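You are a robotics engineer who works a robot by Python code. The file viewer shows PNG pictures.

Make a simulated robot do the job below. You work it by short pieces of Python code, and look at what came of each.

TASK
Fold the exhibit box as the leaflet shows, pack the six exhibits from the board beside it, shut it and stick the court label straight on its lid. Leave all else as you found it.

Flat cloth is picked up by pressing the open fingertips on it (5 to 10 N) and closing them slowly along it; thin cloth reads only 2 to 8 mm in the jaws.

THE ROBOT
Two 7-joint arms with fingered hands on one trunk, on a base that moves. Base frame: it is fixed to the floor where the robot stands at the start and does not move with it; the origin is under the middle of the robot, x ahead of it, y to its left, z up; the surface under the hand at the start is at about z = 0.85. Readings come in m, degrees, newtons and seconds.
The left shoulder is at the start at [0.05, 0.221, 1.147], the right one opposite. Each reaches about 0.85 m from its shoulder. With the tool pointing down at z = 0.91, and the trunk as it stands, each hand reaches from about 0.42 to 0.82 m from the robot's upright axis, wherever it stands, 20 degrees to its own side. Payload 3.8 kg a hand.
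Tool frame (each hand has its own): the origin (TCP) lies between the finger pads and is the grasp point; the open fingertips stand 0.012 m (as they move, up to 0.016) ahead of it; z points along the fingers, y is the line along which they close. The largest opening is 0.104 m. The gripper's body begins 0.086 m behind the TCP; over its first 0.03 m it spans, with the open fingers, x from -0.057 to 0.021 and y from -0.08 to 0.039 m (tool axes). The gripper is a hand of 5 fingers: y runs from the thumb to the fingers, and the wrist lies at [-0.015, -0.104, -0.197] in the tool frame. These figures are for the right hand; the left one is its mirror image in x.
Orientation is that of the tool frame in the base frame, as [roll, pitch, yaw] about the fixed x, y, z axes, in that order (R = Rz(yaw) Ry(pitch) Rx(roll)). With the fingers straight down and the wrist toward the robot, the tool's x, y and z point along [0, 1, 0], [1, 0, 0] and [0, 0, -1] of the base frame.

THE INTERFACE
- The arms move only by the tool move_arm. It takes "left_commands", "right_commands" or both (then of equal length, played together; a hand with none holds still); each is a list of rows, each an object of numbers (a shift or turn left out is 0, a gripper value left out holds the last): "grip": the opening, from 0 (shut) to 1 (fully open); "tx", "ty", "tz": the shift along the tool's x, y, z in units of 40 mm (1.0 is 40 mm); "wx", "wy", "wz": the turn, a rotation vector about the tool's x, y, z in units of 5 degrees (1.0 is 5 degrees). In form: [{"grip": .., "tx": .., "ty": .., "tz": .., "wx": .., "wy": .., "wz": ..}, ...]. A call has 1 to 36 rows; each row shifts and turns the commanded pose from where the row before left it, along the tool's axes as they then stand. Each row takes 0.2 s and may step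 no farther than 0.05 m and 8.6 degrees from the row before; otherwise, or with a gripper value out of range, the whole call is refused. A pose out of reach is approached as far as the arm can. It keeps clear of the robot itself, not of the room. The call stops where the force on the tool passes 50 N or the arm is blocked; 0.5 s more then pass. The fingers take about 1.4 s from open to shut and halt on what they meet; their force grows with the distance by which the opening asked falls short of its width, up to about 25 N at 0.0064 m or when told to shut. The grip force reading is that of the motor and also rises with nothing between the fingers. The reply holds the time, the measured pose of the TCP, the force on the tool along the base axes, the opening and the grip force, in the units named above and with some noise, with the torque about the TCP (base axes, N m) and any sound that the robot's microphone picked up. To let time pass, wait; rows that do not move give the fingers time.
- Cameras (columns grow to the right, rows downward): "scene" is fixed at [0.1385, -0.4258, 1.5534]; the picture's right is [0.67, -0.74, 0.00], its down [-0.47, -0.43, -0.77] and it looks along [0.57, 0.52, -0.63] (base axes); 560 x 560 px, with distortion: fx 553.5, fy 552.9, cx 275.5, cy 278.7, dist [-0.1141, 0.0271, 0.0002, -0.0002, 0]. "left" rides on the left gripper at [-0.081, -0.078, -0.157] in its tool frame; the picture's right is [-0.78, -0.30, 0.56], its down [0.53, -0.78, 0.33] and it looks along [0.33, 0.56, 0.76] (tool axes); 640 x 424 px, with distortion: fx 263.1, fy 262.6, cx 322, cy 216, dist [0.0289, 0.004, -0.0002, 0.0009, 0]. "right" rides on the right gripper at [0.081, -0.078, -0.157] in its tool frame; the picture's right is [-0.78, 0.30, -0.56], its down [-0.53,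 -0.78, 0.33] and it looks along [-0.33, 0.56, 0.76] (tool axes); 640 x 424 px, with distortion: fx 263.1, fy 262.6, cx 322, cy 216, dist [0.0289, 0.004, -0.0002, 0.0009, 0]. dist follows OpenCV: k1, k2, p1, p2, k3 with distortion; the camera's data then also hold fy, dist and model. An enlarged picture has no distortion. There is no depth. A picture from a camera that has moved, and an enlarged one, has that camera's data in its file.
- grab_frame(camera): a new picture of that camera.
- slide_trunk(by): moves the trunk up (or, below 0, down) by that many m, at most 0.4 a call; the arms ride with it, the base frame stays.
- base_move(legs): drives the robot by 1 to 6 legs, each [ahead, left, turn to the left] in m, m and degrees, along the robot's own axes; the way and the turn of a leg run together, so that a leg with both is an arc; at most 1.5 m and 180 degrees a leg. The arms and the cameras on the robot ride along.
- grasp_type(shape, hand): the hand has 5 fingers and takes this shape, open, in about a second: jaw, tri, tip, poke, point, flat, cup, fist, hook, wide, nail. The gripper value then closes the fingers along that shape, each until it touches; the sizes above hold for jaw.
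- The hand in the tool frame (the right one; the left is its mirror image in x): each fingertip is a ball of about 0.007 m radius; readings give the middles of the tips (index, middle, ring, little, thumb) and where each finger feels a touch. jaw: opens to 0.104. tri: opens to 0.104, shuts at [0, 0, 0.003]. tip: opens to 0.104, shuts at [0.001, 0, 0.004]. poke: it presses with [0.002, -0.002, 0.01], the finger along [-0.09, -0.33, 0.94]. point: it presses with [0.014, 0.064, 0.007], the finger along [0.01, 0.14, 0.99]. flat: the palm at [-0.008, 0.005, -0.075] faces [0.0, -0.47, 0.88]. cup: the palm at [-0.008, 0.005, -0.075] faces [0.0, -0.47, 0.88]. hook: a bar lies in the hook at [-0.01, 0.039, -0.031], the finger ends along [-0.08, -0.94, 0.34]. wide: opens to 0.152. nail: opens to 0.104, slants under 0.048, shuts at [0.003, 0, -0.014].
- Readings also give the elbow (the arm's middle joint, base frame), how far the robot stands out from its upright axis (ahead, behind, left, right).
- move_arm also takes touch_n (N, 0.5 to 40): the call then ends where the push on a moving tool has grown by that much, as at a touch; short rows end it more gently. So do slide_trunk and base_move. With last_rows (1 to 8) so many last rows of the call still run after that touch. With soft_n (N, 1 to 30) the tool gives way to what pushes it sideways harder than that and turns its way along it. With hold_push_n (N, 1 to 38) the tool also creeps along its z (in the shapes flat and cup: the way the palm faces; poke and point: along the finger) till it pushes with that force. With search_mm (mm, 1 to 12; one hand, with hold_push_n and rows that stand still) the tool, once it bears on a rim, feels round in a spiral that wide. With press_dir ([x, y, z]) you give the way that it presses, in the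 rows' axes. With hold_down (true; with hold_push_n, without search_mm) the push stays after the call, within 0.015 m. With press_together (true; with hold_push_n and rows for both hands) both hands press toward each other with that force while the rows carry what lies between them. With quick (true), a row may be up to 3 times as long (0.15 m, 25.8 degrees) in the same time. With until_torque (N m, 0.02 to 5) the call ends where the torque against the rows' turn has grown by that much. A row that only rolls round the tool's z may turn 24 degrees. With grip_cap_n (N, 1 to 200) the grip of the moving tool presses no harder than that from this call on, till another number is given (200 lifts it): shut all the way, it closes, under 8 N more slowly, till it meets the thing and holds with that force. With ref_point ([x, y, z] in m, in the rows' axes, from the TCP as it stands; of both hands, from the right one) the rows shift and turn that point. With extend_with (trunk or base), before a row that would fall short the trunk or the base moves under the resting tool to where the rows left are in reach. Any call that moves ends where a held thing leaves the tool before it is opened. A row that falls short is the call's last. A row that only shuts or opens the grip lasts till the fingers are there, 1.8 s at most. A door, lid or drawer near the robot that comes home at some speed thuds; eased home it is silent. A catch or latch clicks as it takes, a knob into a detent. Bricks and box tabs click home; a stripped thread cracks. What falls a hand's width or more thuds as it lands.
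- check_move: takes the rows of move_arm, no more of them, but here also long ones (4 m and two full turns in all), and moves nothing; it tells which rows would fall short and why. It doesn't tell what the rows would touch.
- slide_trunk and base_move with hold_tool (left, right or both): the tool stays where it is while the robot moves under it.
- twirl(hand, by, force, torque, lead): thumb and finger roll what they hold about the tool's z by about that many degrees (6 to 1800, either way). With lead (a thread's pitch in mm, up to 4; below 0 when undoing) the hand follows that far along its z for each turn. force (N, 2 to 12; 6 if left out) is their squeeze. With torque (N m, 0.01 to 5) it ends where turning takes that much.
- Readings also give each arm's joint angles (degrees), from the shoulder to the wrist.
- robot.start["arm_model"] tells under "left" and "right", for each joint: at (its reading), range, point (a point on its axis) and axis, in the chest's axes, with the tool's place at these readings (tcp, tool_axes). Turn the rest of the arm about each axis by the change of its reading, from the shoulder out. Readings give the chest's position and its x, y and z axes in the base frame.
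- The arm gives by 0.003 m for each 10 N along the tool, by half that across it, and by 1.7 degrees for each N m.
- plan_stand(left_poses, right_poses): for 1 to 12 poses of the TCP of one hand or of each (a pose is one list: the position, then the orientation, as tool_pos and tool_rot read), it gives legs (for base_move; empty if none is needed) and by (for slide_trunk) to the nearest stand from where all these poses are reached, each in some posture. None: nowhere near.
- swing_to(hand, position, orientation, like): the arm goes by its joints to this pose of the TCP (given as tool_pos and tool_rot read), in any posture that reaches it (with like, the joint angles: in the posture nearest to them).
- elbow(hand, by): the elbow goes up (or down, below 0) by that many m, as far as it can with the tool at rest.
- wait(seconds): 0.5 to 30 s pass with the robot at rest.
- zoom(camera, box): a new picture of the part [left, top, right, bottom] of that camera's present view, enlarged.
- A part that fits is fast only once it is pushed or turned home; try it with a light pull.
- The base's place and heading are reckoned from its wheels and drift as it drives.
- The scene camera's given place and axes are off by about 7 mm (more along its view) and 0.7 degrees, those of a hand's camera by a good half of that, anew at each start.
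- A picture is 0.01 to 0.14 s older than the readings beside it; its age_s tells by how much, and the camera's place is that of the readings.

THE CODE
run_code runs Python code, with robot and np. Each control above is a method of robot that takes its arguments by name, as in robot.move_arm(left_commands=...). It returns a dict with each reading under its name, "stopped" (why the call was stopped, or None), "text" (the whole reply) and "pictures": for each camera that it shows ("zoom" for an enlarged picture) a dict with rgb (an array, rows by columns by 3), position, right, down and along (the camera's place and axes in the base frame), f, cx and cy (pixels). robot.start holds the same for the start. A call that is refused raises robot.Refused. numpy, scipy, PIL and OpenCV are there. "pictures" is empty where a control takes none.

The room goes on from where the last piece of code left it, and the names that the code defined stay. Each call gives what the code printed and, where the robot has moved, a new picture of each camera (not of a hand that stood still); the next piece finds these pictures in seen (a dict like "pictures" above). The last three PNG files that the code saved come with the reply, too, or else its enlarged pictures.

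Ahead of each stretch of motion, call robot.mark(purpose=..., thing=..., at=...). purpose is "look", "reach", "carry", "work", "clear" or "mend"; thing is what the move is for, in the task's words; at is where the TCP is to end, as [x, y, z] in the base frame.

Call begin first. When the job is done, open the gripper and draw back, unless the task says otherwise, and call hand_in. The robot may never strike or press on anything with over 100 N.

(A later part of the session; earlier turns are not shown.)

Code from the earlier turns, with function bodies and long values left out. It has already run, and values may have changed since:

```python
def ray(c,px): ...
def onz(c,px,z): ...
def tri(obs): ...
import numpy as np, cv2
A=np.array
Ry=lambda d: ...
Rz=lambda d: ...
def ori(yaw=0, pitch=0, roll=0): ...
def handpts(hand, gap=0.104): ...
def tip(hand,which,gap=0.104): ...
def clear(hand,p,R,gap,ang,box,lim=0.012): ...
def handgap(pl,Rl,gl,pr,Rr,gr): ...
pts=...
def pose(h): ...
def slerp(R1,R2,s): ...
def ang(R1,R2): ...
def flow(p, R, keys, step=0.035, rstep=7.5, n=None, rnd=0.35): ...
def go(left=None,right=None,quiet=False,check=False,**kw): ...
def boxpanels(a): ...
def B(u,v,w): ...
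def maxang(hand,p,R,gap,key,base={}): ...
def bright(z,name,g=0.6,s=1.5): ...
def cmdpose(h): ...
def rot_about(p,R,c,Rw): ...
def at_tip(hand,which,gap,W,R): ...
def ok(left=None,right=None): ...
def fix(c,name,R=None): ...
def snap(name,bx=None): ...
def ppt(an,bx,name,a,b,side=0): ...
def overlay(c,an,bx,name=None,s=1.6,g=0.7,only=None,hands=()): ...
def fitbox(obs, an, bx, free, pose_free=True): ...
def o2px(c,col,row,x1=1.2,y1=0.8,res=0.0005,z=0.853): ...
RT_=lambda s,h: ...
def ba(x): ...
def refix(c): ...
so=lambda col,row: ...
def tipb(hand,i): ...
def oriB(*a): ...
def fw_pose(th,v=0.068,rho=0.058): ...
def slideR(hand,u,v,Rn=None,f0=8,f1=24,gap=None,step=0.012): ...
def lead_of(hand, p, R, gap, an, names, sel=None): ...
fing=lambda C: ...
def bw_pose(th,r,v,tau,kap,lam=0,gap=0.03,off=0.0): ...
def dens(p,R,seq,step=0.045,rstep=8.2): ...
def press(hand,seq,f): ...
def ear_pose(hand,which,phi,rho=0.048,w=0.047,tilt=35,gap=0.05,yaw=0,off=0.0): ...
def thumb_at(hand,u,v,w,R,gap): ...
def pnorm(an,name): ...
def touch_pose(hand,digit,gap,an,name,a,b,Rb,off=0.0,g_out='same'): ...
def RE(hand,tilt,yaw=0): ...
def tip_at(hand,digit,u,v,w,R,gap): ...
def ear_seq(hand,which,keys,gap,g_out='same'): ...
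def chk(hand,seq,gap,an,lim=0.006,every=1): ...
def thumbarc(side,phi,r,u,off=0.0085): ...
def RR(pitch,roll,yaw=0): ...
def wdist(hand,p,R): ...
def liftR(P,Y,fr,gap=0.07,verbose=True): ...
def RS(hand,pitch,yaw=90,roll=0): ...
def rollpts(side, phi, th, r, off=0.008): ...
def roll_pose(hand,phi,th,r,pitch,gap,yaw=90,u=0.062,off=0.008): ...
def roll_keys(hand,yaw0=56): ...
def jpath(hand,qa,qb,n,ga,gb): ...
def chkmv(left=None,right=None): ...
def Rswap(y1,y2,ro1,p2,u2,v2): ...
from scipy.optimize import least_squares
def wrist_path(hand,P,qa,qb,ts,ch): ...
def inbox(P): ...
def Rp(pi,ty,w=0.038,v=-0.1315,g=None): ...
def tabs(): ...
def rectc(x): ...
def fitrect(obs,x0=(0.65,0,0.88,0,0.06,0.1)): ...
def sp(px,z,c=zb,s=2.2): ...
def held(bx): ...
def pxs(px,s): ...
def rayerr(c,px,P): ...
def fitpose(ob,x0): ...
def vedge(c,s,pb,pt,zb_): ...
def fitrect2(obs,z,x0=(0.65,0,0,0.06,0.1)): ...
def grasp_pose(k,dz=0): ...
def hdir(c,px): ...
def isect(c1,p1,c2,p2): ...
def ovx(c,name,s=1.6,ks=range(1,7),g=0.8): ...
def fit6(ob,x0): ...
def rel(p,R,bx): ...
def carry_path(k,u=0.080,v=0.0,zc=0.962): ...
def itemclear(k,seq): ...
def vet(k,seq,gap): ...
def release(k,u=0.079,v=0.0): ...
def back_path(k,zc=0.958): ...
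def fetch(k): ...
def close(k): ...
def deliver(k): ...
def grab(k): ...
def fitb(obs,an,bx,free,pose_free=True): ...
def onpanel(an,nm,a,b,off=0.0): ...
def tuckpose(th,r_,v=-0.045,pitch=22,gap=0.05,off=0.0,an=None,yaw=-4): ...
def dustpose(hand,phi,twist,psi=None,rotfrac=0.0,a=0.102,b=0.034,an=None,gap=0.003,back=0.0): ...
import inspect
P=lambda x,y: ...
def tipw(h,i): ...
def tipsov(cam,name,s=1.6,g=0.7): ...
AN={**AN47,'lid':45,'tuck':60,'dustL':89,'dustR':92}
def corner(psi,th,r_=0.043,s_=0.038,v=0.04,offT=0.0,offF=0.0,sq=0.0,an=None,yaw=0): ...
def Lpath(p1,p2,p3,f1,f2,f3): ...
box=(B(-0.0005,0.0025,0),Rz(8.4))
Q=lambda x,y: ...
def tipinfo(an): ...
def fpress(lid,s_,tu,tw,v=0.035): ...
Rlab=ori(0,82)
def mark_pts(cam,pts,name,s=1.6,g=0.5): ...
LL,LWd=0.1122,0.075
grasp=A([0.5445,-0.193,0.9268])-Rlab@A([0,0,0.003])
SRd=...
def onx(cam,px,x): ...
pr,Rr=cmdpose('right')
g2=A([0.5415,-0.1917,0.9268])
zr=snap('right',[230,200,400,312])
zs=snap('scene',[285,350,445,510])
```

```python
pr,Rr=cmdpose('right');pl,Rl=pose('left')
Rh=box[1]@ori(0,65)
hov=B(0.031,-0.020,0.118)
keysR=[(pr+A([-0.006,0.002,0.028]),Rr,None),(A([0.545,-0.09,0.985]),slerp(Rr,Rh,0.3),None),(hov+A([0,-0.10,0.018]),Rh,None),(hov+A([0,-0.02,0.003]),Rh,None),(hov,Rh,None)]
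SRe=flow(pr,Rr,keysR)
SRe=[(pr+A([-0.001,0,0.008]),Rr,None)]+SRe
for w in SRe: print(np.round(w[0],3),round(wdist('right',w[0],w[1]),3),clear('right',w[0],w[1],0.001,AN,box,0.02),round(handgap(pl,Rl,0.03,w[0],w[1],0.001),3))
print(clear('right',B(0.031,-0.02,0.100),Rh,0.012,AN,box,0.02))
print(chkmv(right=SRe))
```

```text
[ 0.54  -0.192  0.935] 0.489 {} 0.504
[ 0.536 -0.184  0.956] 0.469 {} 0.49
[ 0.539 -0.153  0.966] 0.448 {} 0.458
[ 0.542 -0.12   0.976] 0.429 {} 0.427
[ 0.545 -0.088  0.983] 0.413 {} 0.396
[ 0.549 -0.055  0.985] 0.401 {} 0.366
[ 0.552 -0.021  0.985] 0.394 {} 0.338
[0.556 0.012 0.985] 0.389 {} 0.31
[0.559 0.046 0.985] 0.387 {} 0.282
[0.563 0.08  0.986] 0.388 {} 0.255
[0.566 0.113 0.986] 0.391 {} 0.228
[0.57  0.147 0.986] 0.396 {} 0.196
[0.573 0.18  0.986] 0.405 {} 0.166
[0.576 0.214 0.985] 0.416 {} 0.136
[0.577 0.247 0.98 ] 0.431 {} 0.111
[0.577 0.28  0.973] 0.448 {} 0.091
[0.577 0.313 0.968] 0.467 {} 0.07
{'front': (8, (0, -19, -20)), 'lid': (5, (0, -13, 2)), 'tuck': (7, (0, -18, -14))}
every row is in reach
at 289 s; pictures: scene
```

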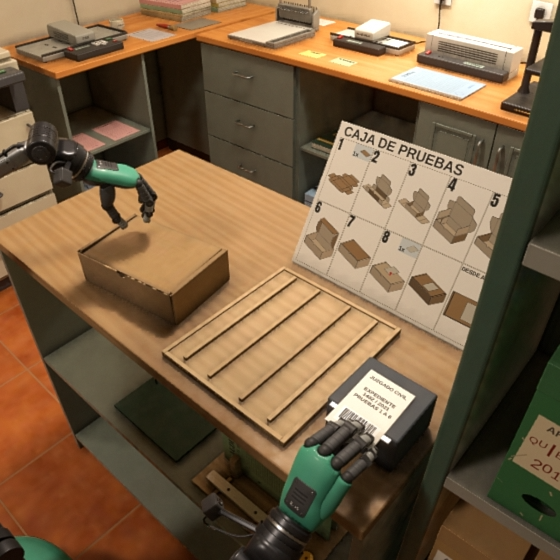

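```python
robot.mark(purpose='carry',thing='court label',at=hov.tolist())
r=go(right=SRe[:8])
zs=snap('scene',[170,230,360,420]);tipsov(zs,'a.png');cr=snap('right',[150,150,450,349]);bright(cr,'b.png',0.6,1.6)
```

```text
t 291.3 stopped: None [('right_touch', [[0.006, 0.001, 0.004], [-0.0093, -0.0015, 0.0035], [-0.0274, -0.0046, 0.0], None, [0.0002, -0.0004, 0.0025]])]
  left [0.6311, 0.3898, 0.9717] [172.5, 0.3, 63.5] F [1.2, 0.6, 0.2] T [0.0, 0.02, 0.02] gap 0.0302 gf 0.0 
  right [0.5566, 0.0119, 0.9845] [107.2, 0.5, 94.5] F [-0.1, -0.4, -0.5] T [-0.01, 0.02, 0.02] gap 0.0 gf 9.8 
  >> ["right joints allow a turn about the tool's z of: [200.0, -70.0]", 'stops so far: 1, the hardest at 53 N']
    right off aim [ 0.8 -0.5 -0.8] 0.2
at 291 s; pictures: scene, right, a.png, b.png
```

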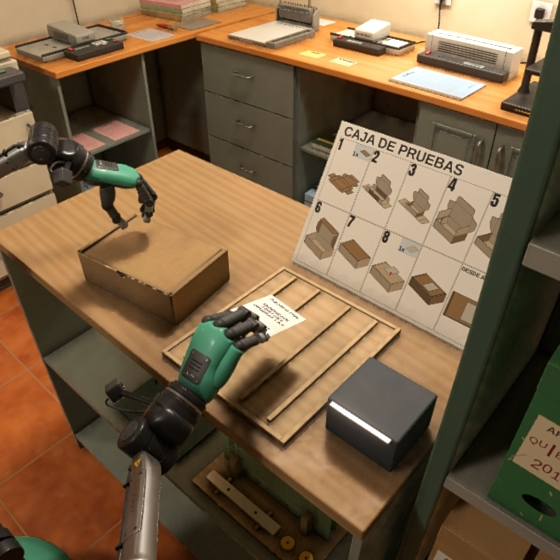

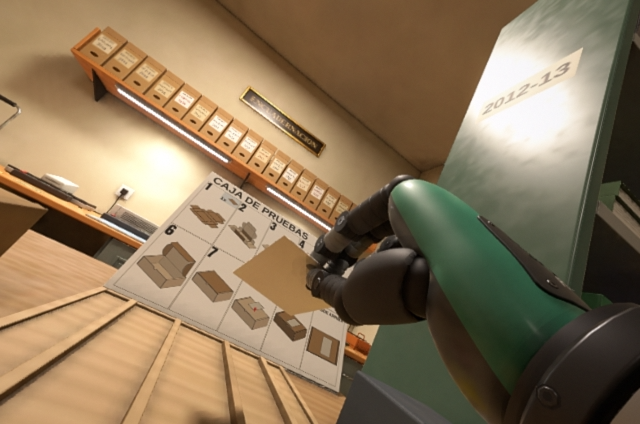

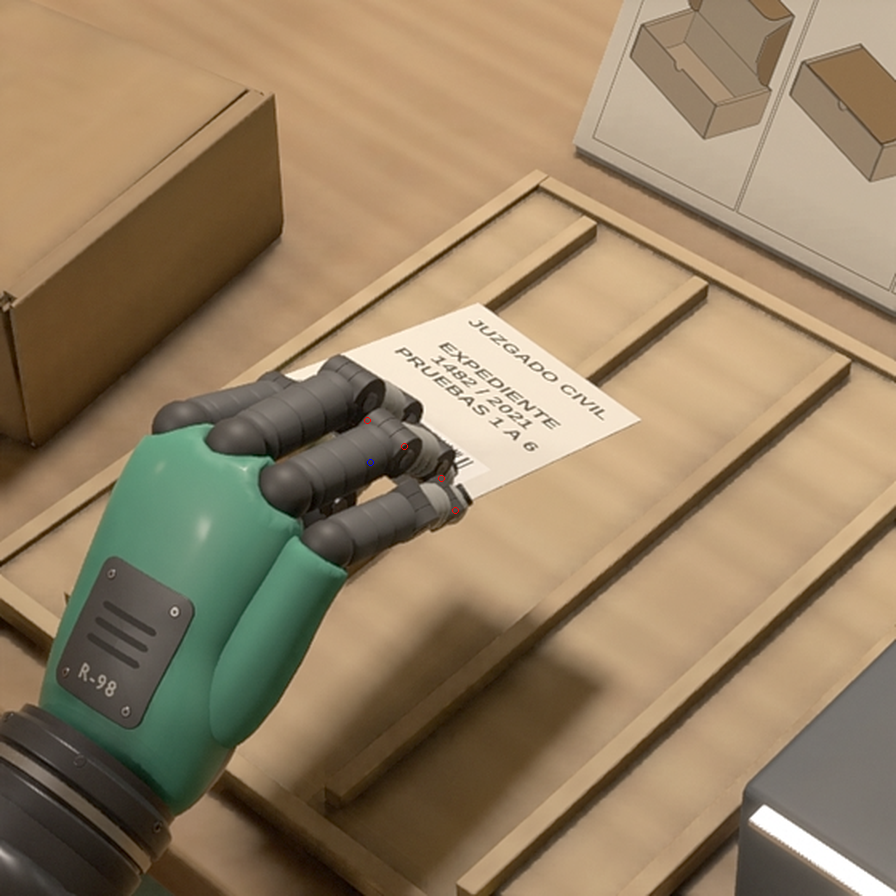

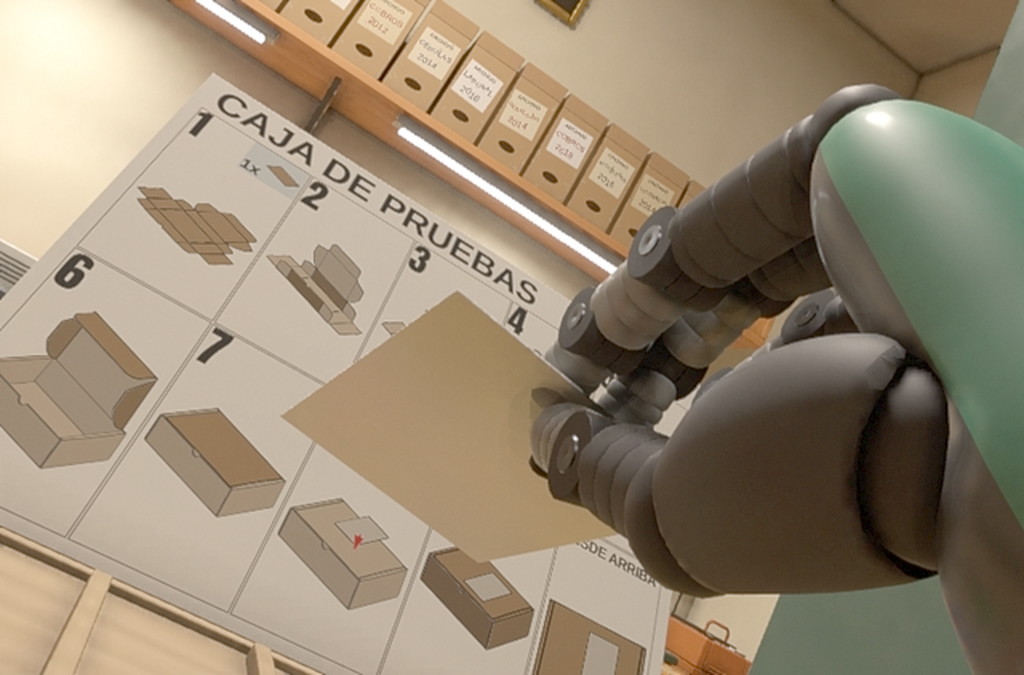

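```python
from scipy.spatial.transform import Rotation as Rot
LC={'nl':A([-LL/2,LWd/2,0]),'fl':A([LL/2,LWd/2,0]),'fr':A([LL/2,-LWd/2,0]),'nr':A([-LL/2,-LWd/2,0])}
def fitlab(obs,x0,extra=None):
    def f(x):
        R=Rot.from_euler('xyz',x[3:],degrees=True).as_matrix();out=[]
        for cam,px,k,off in obs: out+=list(rayerr(cam,px,x[:3]+R@LC[k]+A(off))*1000)
        if extra is not None: out+=[(R[:,2]@(extra-x[:3]))*1000]
        return out
    s=least_squares(f,x0,x_scale=[.01]*3+[5]*3);n=len(obs)*3
    print('label',np.round(s.x[:3],4),'rpy',np.round(s.x[3:],1),'res',np.round(np.linalg.norm(A(s.fun[:n]).reshape(-1,3),axis=1),1),np.round(s.fun[n:],1))
    return s.x[:3],Rot.from_euler('xyz',s.x[3:],degrees=True).as_matrix()
pr,Rr=pose('right');Z=(0,0,0);SO=(0,0.003,0)
cp=pr+Rr@A([0.002,0,0.003])
pL,RL=fitlab([(cr,P(458,291),'nl',Z),(cr,P(281,415),'fl',Z),(cr,P(480,562),'fr',Z),(zs,P(480,303),'fl',SO),(zs,P(641,420),'fr',SO)],np.r_[pr+[0.045,0,-0.01],0,15,4],cp)
tL=Rr.T@(pL-pr);QL=Rr.T@RL;print(np.round(tL,4),np.round(QL,3))
print('pinch in label',np.round(RL.T@(cp-pL),4))
mark_pts(zs,[pL+RL@v+A(SO) for v in LC.values()],'a.png',1.6,0.7);mark_pts(cr,[pL+RL@v for v in LC.values()],'b.png',1.6,0.7)
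```

```text
label [0.6032 0.0145 0.9678] rpy [ 8.5 20.   2.8] res [0.5 0.9 0.7 0.3 0.3] [-0.5]
[-0.0009 -0.0022  0.0496] [[-0.025  0.986 -0.166]
 [-0.05   0.164  0.985]
 [ 0.998  0.032  0.045]]
pinch in label [-0.0467  0.0017 -0.0005]
at 291 s; pictures: a.png, b.png
```

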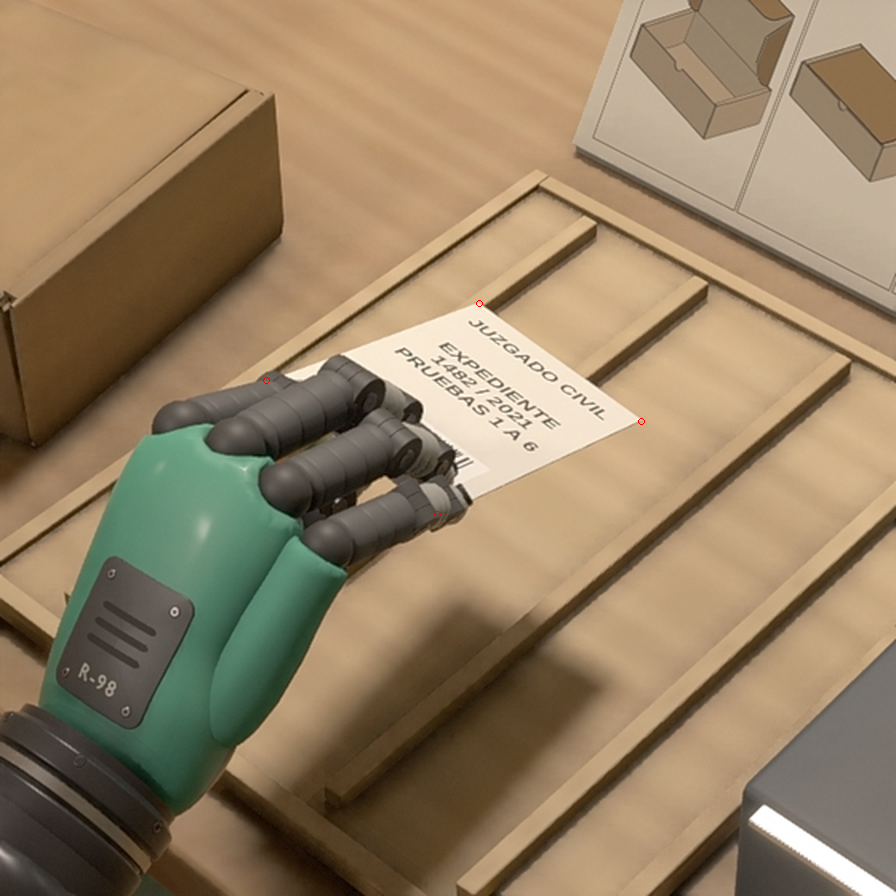

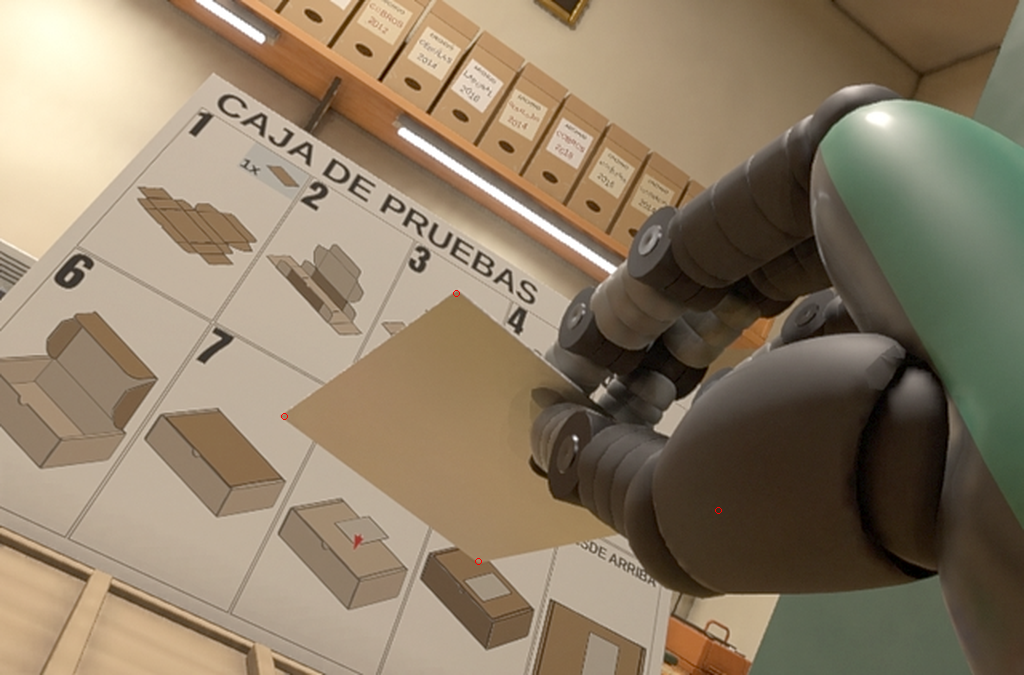

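```python
cl=snap('left',[360,90,640,424]);c=snap('scene',[70,190,240,340]);cl0=snap('left')
overlay(cl0,AN,box,'a.png',1.6,0.7,only=['lid','sideR','front','sideL']);bright(cl0,'b.png',0.7,1.6);overlay(c,AN,box,'c.png',1.6,0.6,only=['lid','sideR','front','sideL'])
```

```text
at 291 s; pictures: a.png, b.png, c.png
```

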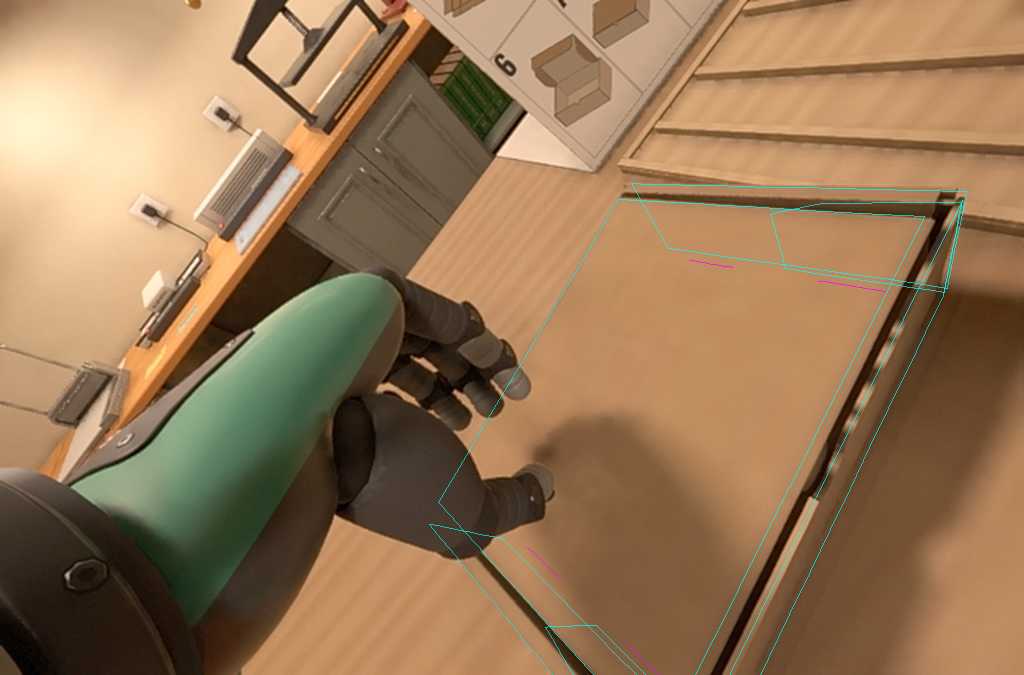

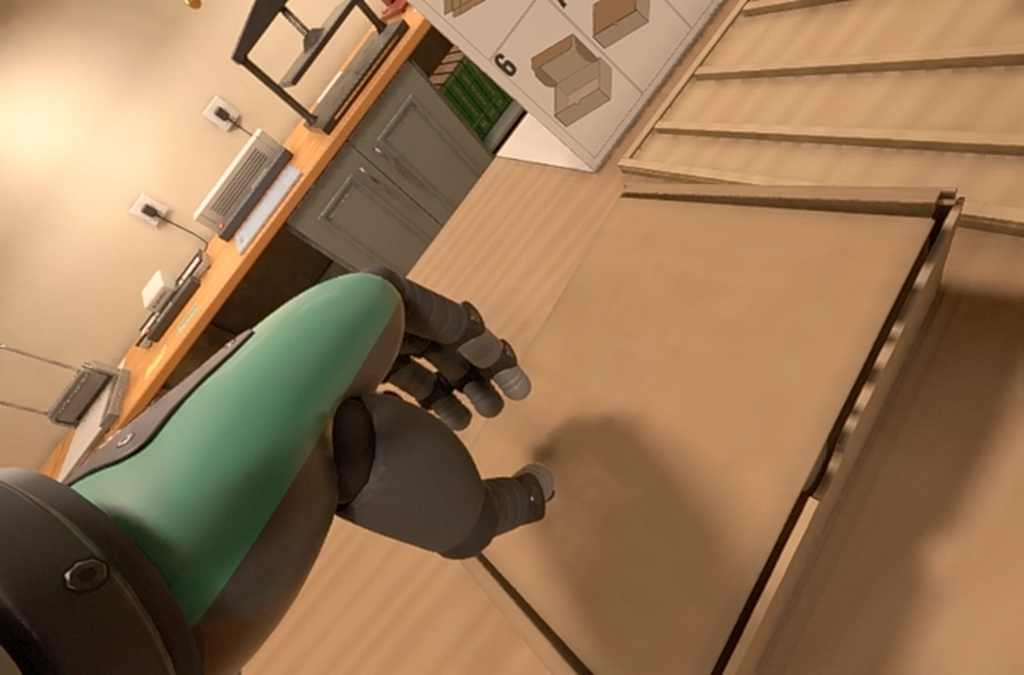

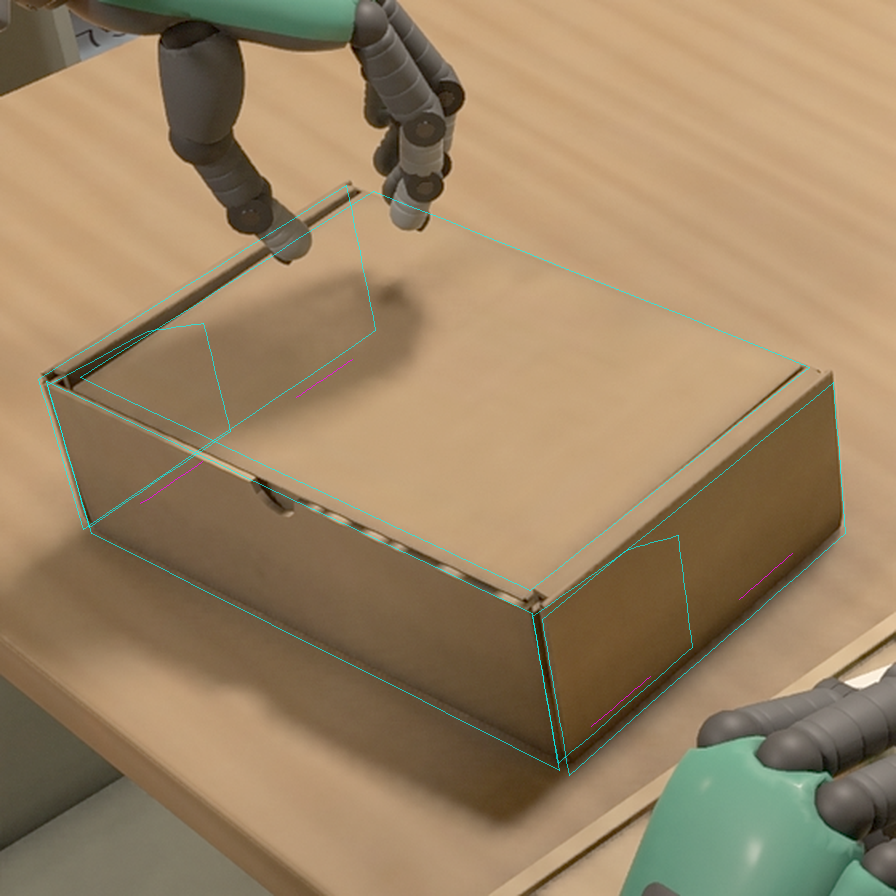

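```python
cs=[inbox(onz(c,P(*p),0.926)) for p in((43,373),(541,606),(833,372),(351,182))]
print(np.round(cs,4))
ang=lambda a,b:np.degrees(np.arctan2((b-a)[1],(b-a)[0]))
print('scene',ang(cs[0],cs[3]),ang(cs[1],cs[2]),ang(cs[1],cs[0])-90,ang(cs[2],cs[3])-90)
e=[inbox(onz(cl0,P(*p),0.9245)) for p in((622,197),(935,217),(712,675))];print(np.round(e,4),ang(e[1],e[0]),ang(e[1],e[2])-90)
e=[inbox(onz(cl0,P(*p),0.926)) for p in((625,181),(957,189),(964,199),(728,675))];print(np.round(e,4),ang(e[1],e[0]),ang(e[2],e[3])-90)
def labpose(tilt,h,u_far=0.137,v=-0.020,yaw=0.0):
    RLt=box[1]@Rz(yaw)@Ry(tilt);pLt=B(u_far,v,0.0748+h)-RLt@A([LL/2,0,0]);Rh=RLt@QL.T;return pLt-Rh@tL,Rh
for t in (16,18,20,22):
    p_,R_=labpose(t,0.0);print(t,np.round(inbox(p_),4),clear('right',p_,R_,0.012,{**AN,'lid':93},box,0.02))
```

```text
[[ 0.0014  0.1235  0.076 ]
 [ 0.0028 -0.1222  0.076 ]
 [ 0.1615 -0.1229  0.076 ]
 [ 0.1594  0.1224  0.076 ]]
scene -0.3861656975837511 -0.26771011684921336 0.3181385306464506 0.5040347259142095
[[ 0.1594 -0.1137  0.0745]
 [ 0.0053 -0.1117  0.0745]
 [ 0.0042  0.0809  0.0745]] -0.7448600392412684 0.33280581294242495
[[ 0.1631 -0.1252  0.076 ]
 [ 0.0028 -0.1241  0.076 ]
 [-0.0005 -0.1195  0.076 ]
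 [ 0.0001  0.077   0.076 ]] -0.4147917983682422 -0.17261073145877504
16 [ 0.0353 -0.0203  0.1037] {'front': (5, (0, -23, -37)), 'lid': (8, (0, -21, -26)), 'tuck': (9, (0, -21, -26))}
18 [ 0.0364 -0.0203  0.1072] {'front': (10, (0, -23, -37)), 'lid': (12, (0, -21, -26)), 'tuck': (13, (0, -21, -26))}
20 [ 0.0376 -0.0203  0.1107] {'front': (15, (0, -23, -37)), 'lid': (16, (0, -21, -26)), 'tuck': (18, (0, -21, -26))}
22 [ 0.0389 -0.0203  0.1141] {'front': (20, (0, -22, -31))}
at 291 s; pictures: none, as the robot has not moved
```

```python
pr,Rr=cmdpose('right');pl,Rl=pose('left')
hov,Rh=labpose(18,0.013)
keysR=[(hov+A([0.003,-0.13,0.02]),Rh,None),(hov+A([0,-0.025,0.004]),Rh,None),(hov,Rh,None)]
SRf=flow(pr,Rr,keysR)
SRf=SRf[:-1]+[((SRf[-2][0]+2*hov)/3,Rh,None),SRf[-1]]
for w in SRf:
    lp=w[0]+w[1]@tL;lr=w[1]@QL
    print(np.round(inbox(w[0]),3),'low',round(min(inbox(lp+lr@v)[2] for v in LC.values()),3),clear('right',w[0],w[1],0.001,AN,box,0.02),round(handgap(pl,Rl,0.03,w[0],w[1],0.001),3))
print(chkmv(right=SRf))
robot.mark(purpose='carry',thing='court label',at=hov.tolist())
r=go(right=SRf)
pr,Rr=pose('right');pL,RL=pr+Rr@tL,Rr@QL
c=snap('scene',[90,200,220,330]);cl=snap('left',[260,90,640,424]);cr=snap('right',[150,150,450,349])
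pts=[pL+RL@v for v in LC.values()]
mark_pts(c,pts,'a.png',1.6,0.7);mark_pts(cl,pts,'b.png',1.6,0.8);mark_pts(cr,pts,'c.png',1.6,0.6)
```

```text
Traceback (most recent call last):
  File "code199", line 5, in <module>
    SRf=flow(pr,Rr,keysR)
ValueError: The truth value of an array with more than one element is ambiguous. Use a.any() or a.all()
at 291 s; pictures: none, as the robot has not moved
```

```python
import dis
def names(f):
    out=set(f.__code__.co_names)
    for k in f.__code__.co_consts:
        if hasattr(k,'co_names'): out|=set(k.co_names)
    return out
for nme,f in list(globals().items()):
    if inspect.isfunction(f) and names(f)&{'ang','P','Q','Z','e','cs','lab','names','corner','SO','LC'}: print(nme,names(f)&{'ang','P','Q','Z','e','cs','lab','names','corner','SO','LC'})
import io,contextlib
b=io.StringIO()
with contextlib.redirect_stdout(b): dis.dis(flow)
L_=b.getvalue().split('\n')
for i,l in enumerate(L_):
    if '(ang' in l or ' ang)' in l: print('\n'.join(L_[max(0,i-3):i+16]));print('---')
```

```text
seg {'ang'}
flow {'ang'}
go {'ang'}
ba {'names'}
fitlab {'LC'}
                CALL                     1
                LOAD_FAST                3 (step)
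                BINARY_OP               11 (/)
                LOAD_GLOBAL             17 (ang + NULL)
                LOAD_DEREF              14 (Rs)
                LOAD_FAST                8 (i)
                BINARY_SUBSCR
                LOAD_DEREF              14 (Rs)
                LOAD_FAST                8 (i)
                LOAD_CONST               2 (1)
                BINARY_OP                0 (+)
                BINARY_SUBSCR
                CALL                     2
                LOAD_FAST                4 (rstep)
                BINARY_OP               11 (/)
                LOAD_CONST               4 (1e-06)
                CALL                     3
                LIST_APPEND              2
                JUMP_BACKWARD           84 (to L14)
---
at 291 s; pictures: none, as the robot has not moved
```

```python
def ang(Ra,Rb): return float(np.degrees(np.linalg.norm(Rot.from_matrix(Ra.T@Rb).as_rotvec())))
pr,Rr=cmdpose('right');pl,Rl=pose('left')
hov,Rh=labpose(18,0.013)
keysR=[(hov+A([0.003,-0.13,0.02]),Rh,None),(hov+A([0,-0.025,0.004]),Rh,None),(hov,Rh,None)]
SRf=flow(pr,Rr,keysR)
SRf=SRf[:-1]+[((SRf[-2][0]+2*hov)/3,Rh,None),SRf[-1]]
ok=True
for w in SRf:
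    lp=w[0]+w[1]@tL;lr=w[1]@QL;low=min(inbox(lp+lr@v)[2] for v in LC.values());ok&=low>0.085
    print(np.round(inbox(w[0]),3),'low',round(low,3),clear('right',w[0],w[1],0.001,AN,box,0.02),round(handgap(pl,Rl,0.03,w[0],w[1],0.001),3))
t_=chkmv(right=SRf);print(t_)
if ok and t_.startswith('every'):
    robot.mark(purpose='carry',thing='court label',at=hov.tolist())
    r=go(right=SRf)
    pr,Rr=pose('right');pL,RL=pr+Rr@tL,Rr@QL
    c=snap('scene',[90,200,220,330]);cl=snap('left',[260,90,640,424]);cr=snap('right',[150,150,450,349])
    pts=[pL+RL@v for v in LC.values()]
    mark_pts(c,pts,'a.png',1.6,0.7);mark_pts(cl,pts,'b.png',1.6,0.8);mark_pts(cr,pts,'c.png',1.6,0.6)
```

```text
[-0.023 -0.283  0.136] low 0.096 {} 0.289
[-0.012 -0.25   0.137] low 0.099 {} 0.262
[-0.002 -0.218  0.138] low 0.102 {} 0.231
[ 0.009 -0.186  0.139] low 0.105 {} 0.2
[ 0.018 -0.153  0.139] low 0.106 {} 0.171
[ 0.024 -0.12   0.136] low 0.103 {} 0.143
[ 0.028 -0.087  0.131] low 0.098 {} 0.119
[ 0.032 -0.054  0.126] low 0.093 {} 0.092
[ 0.035 -0.031  0.122] low 0.09 {} 0.075
[ 0.036 -0.02   0.12 ] low 0.088 {} 0.068
every row is in reach
t 293.9 stopped: None [('right_touch', [[0.0055, 0.0012, 0.0042], [-0.011, -0.0017, 0.0028], [-0.0274, -0.0039, 0.0002], None, [0.0006, -0.0001, 0.0037]])]
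  left [0.6313, 0.3897, 0.9718] [172.5, 0.3, 63.5] F [-0.4, 0.4, -0.6] T [0.01, -0.03, 0.02] gap 0.0302 gf 0.1 
  right [0.5803, 0.3139, 0.9719] [105.7, 8.4, 102.9] F [-0.4, -1.0, -0.4] T [-0.06, -0.04, 0.0] gap 0.0 gf 10.1 
  >> ["right joints allow a turn about the tool's z of: [90.0, -140.0]", 'stops so far: 1, the hardest at 53 N']
    right off aim [-2.   0.2  1.7] 0.3
at 294 s; pictures: scene, right, a.png, b.png, c.png
```

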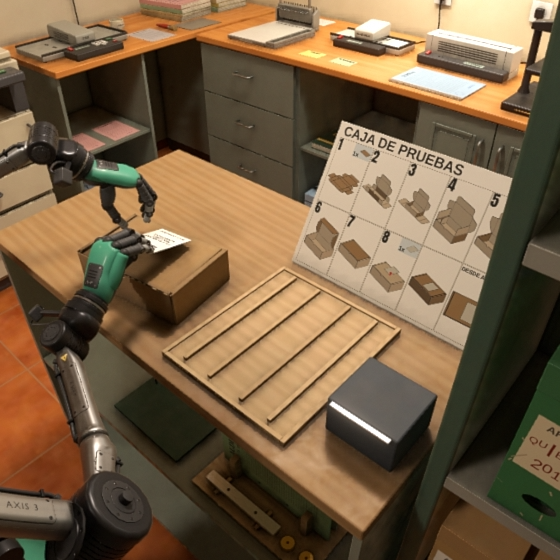

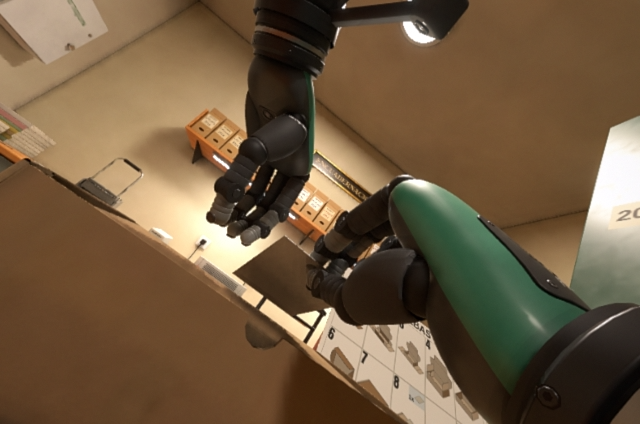

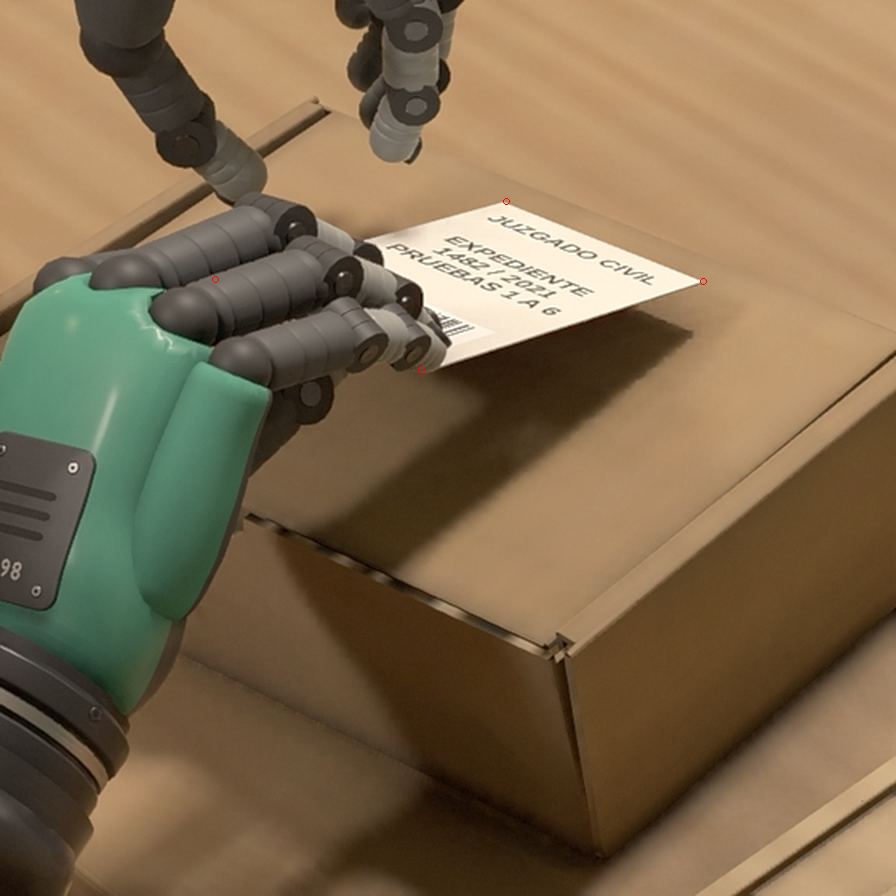

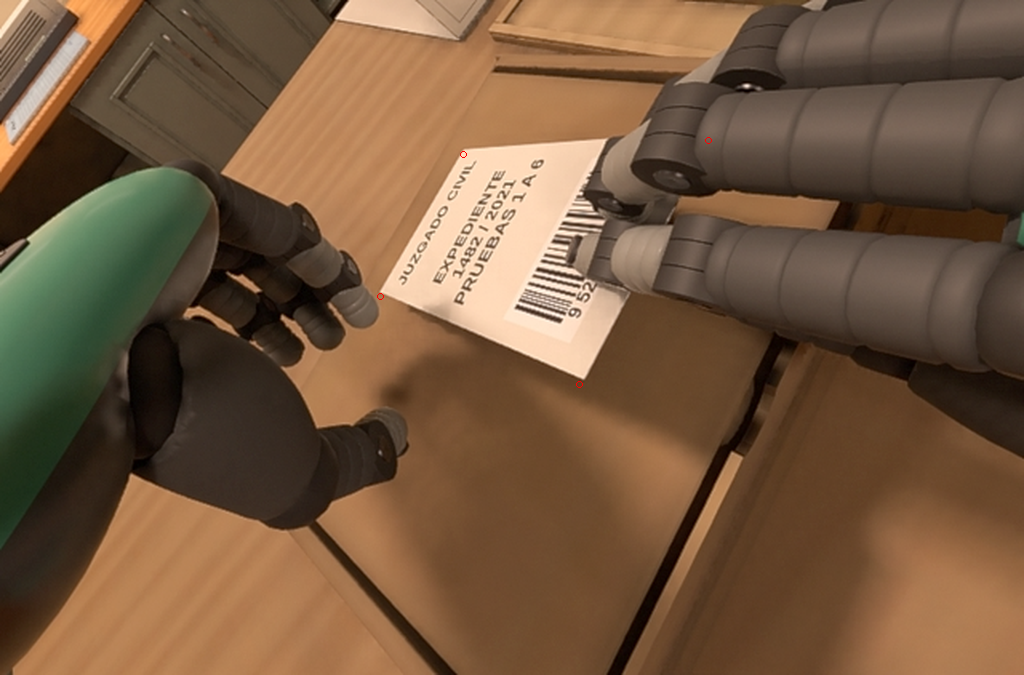

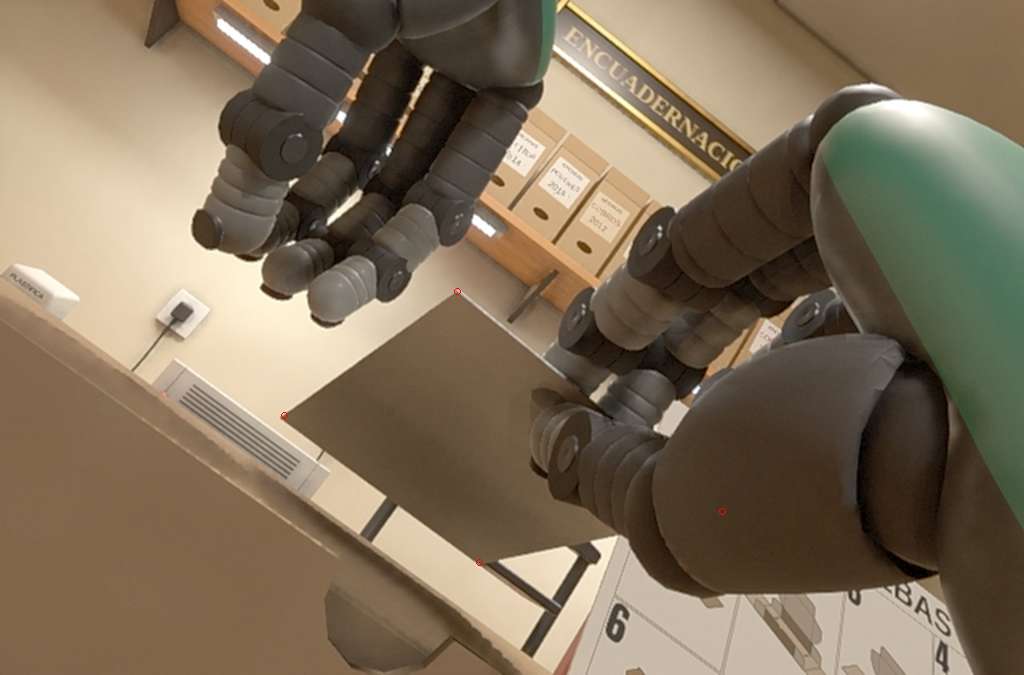

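```python
cp=pr+Rr@A([0.002,0,0.003])
p2,R2=fitlab([(cr,P(458,291),'nl',Z),(cr,P(281,415),'fl',Z),(cr,P(480,562),'fr',Z),(c,P(507,201),'fl',Z),(c,P(702,281),'fr',Z),(c,P(432,372),'nr',Z),(cl,P(382,292),'fl',Z),(cl,P(466,149),'fr',Z),(cl,P(585,378),'nl',Z)],np.r_[pL,0,18,8],cp)
print({k:np.round(inbox(p2+R2@v),4).tolist() for k,v in LC.items()})
print({k:np.round(inbox(pL+RL@v),4).tolist() for k,v in LC.items()})
p3,R3=fitlab([(c,P(507,201),'fl',Z),(c,P(702,281),'fr',Z),(c,P(432,372),'nr',Z),(cl,P(382,292),'fl',Z),(cl,P(466,149),'fr',Z),(cl,P(585,378),'nl',Z)],np.r_[pL,0,18,8])
print({k:np.round(inbox(p3+R3@v),4).tolist() for k,v in LC.items()})
RbL=ori(-30,11)
def thumb_at(u,v,w,gap=0.024,Rb=RbL): return (B(*(A([u,v,w])-Rb@tip('left','thumb',gap))),box[1]@Rb,gap)
wt=thumb_at(0.1295,-0.020,0.0855)
print(np.round(inbox(wt[0]),4),wdist('left',wt[0],wt[1]),clear('left',*wt,{**AN,'lid':93},box,0.012))
hp=A(handpts('left',0.024));pLt,Rht=labpose(18,0);lp=pLt+Rht@tL;lr=Rht@QL
q=(wt[0]+hp[:,:3]@wt[1].T-lp)@lr;m=(abs(q[:,0])<LL/2+0.005)&(abs(q[:,1])<LWd/2+0.005);d=q[m,2]-hp[m,3];o=np.argsort(d)[:4];print(np.round(d[o],4),np.round(hp[m][o],3))
print(handgap(wt[0],wt[1],0.024,pLt,Rht,0.014))
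```

```text
label [0.6271 0.3201 0.9567] rpy [ 0.1 18.   9. ] res [1.5 1.6 0.4 0.4 1.  1.5 1.  1.9 0.6] [-0.3]
{'nl': [0.0279, 0.0164, 0.1241], 'fl': [0.1346, 0.0175, 0.0895], 'fr': [0.1354, -0.0575, 0.0893], 'nr': [0.0287, -0.0586, 0.1239]}
{'nl': [0.0283, 0.018, 0.1243], 'fl': [0.1349, 0.0184, 0.0894], 'fr': [0.1351, -0.0566, 0.0891], 'nr': [0.0285, -0.057, 0.124]}
label [0.6264 0.3189 0.9578] rpy [ 0.5 18.1  9.2] res [0.1 1.1 1.2 0.1 0.7 0.8] []
{'nl': [0.0271, 0.0151, 0.1255], 'fl': [0.1337, 0.0167, 0.0906], 'fr': [0.1346, -0.0583, 0.09], 'nr': [0.028, -0.0599, 0.1249]}
[ 0.1455 -0.0292  0.0911] 0.5636670861613204 {'back': (10, (-6, 19, 4)), 'lid': (3, (0, -19, 2))}
[0.0004 0.0044 0.0083 0.0123] [[-0.    -0.019  0.002  0.007]
 [-0.    -0.02  -0.003  0.008]
 [-0.    -0.021 -0.009  0.008]
 [-0.    -0.023 -0.014  0.008]]
0.04695552446530808
at 294 s; pictures: none, as the robot has not moved
```

```python
pr,Rr=cmdpose('right');pl,Rl=cmdpose('left')
Rt=Rz(-0.5)@Rr;pt_=p2+Rz(-0.5)@(pr-p2)+box[1]@A([0.0015,0,-0.0152])
SRg=[(pr+(pt_-pr)*f,slerp(Rr,Rt,min(1,f*1.5)),None) for f in(0.4,0.75,0.93,1.0)]
w1=thumb_at(0.1285,-0.020,0.097);w0=thumb_at(0.115,0.015,0.115)
SLh=[((pl+w0[0])/2,slerp(Rl,w0[1],0.5),0.024),w0,((w0[0]+2*w1[0])/3+A([0,0,0.002]),w1[1],0.024),w1]
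for a_,b_ in zip(SLh,SRg):
    lp=b_[0]+b_[1]@tL;lr=b_[1]@QL;q=(a_[0]+hp[:,:3]@a_[1].T-lp)@lr;m=(abs(q[:,0])<LL/2+0.01)&(abs(q[:,1])<LWd/2+0.01)
    print(np.round((q[m,2]-hp[m,3]).min(),4) if m.any() else None)
print(chkmv(SLh,SRg))
robot.mark(purpose='carry',thing='court label',at=pt_.tolist())
r=go(left=SLh,right=SRg)
print(np.round(tipb('left',4),4))
pr,Rr=pose('right');pL,RL=pr+Rr@tL,Rr@QL
print({k:np.round(inbox(pL+RL@v),4).tolist() for k,v in LC.items()})
c=snap('scene',[90,200,220,330]);cl=snap('left',[260,150,640,424]);cr=snap('right',[150,150,450,349])
pts=[pL+RL@v for v in LC.values()]
mark_pts(c,pts,'a.png',1.6,0.7);mark_pts(cl,pts,'b.png',1.6,0.8);mark_pts(cr,pts,'c.png',1.6,0.6)
```

```text
0.0259
0.0211
0.017
0.0119
every row is in reach
t 295.1 stopped: None [('right_touch', [[0.0074, 0.0005, 0.0039], [-0.0099, -0.0008, 0.0028], [-0.0273, -0.0041, -0.0005], None, [-0.0009, 0.0009, 0.0031]])]
  left [0.6905, 0.3207, 0.9517] [168.6, -0.3, 68.1] F [-0.5, -0.4, 0.5] T [0.03, -0.01, 0.01] gap 0.0224 gf 0.1 
  right [0.5817, 0.3151, 0.9574] [105.5, 8.3, 102.5] F [0.7, -0.2, -0.6] T [0.0, 0.01, -0.02] gap 0.0 gf 9.6 
  >> ["left joints allow a turn about the tool's z of: [60.0, -100.0]", "right joints allow a turn about the tool's z of: [90.0, -140.0]", 'stops so far: 1, the hardest at 53 N']
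    left off aim [-0.   0.  -0.9] 0.6
    right off aim [-0.   0.6  0.7] 0.3
[ 0.1279 -0.0195  0.0943]
{'nl': [0.0301, 0.019, 0.1099], 'fl': [0.1368, 0.0188, 0.0753], 'fr': [0.1366, -0.0562, 0.0749], 'nr': [0.0298, -0.056, 0.1094]}
at 295 s; pictures: scene, right, left, a.png, b.png, c.png
```

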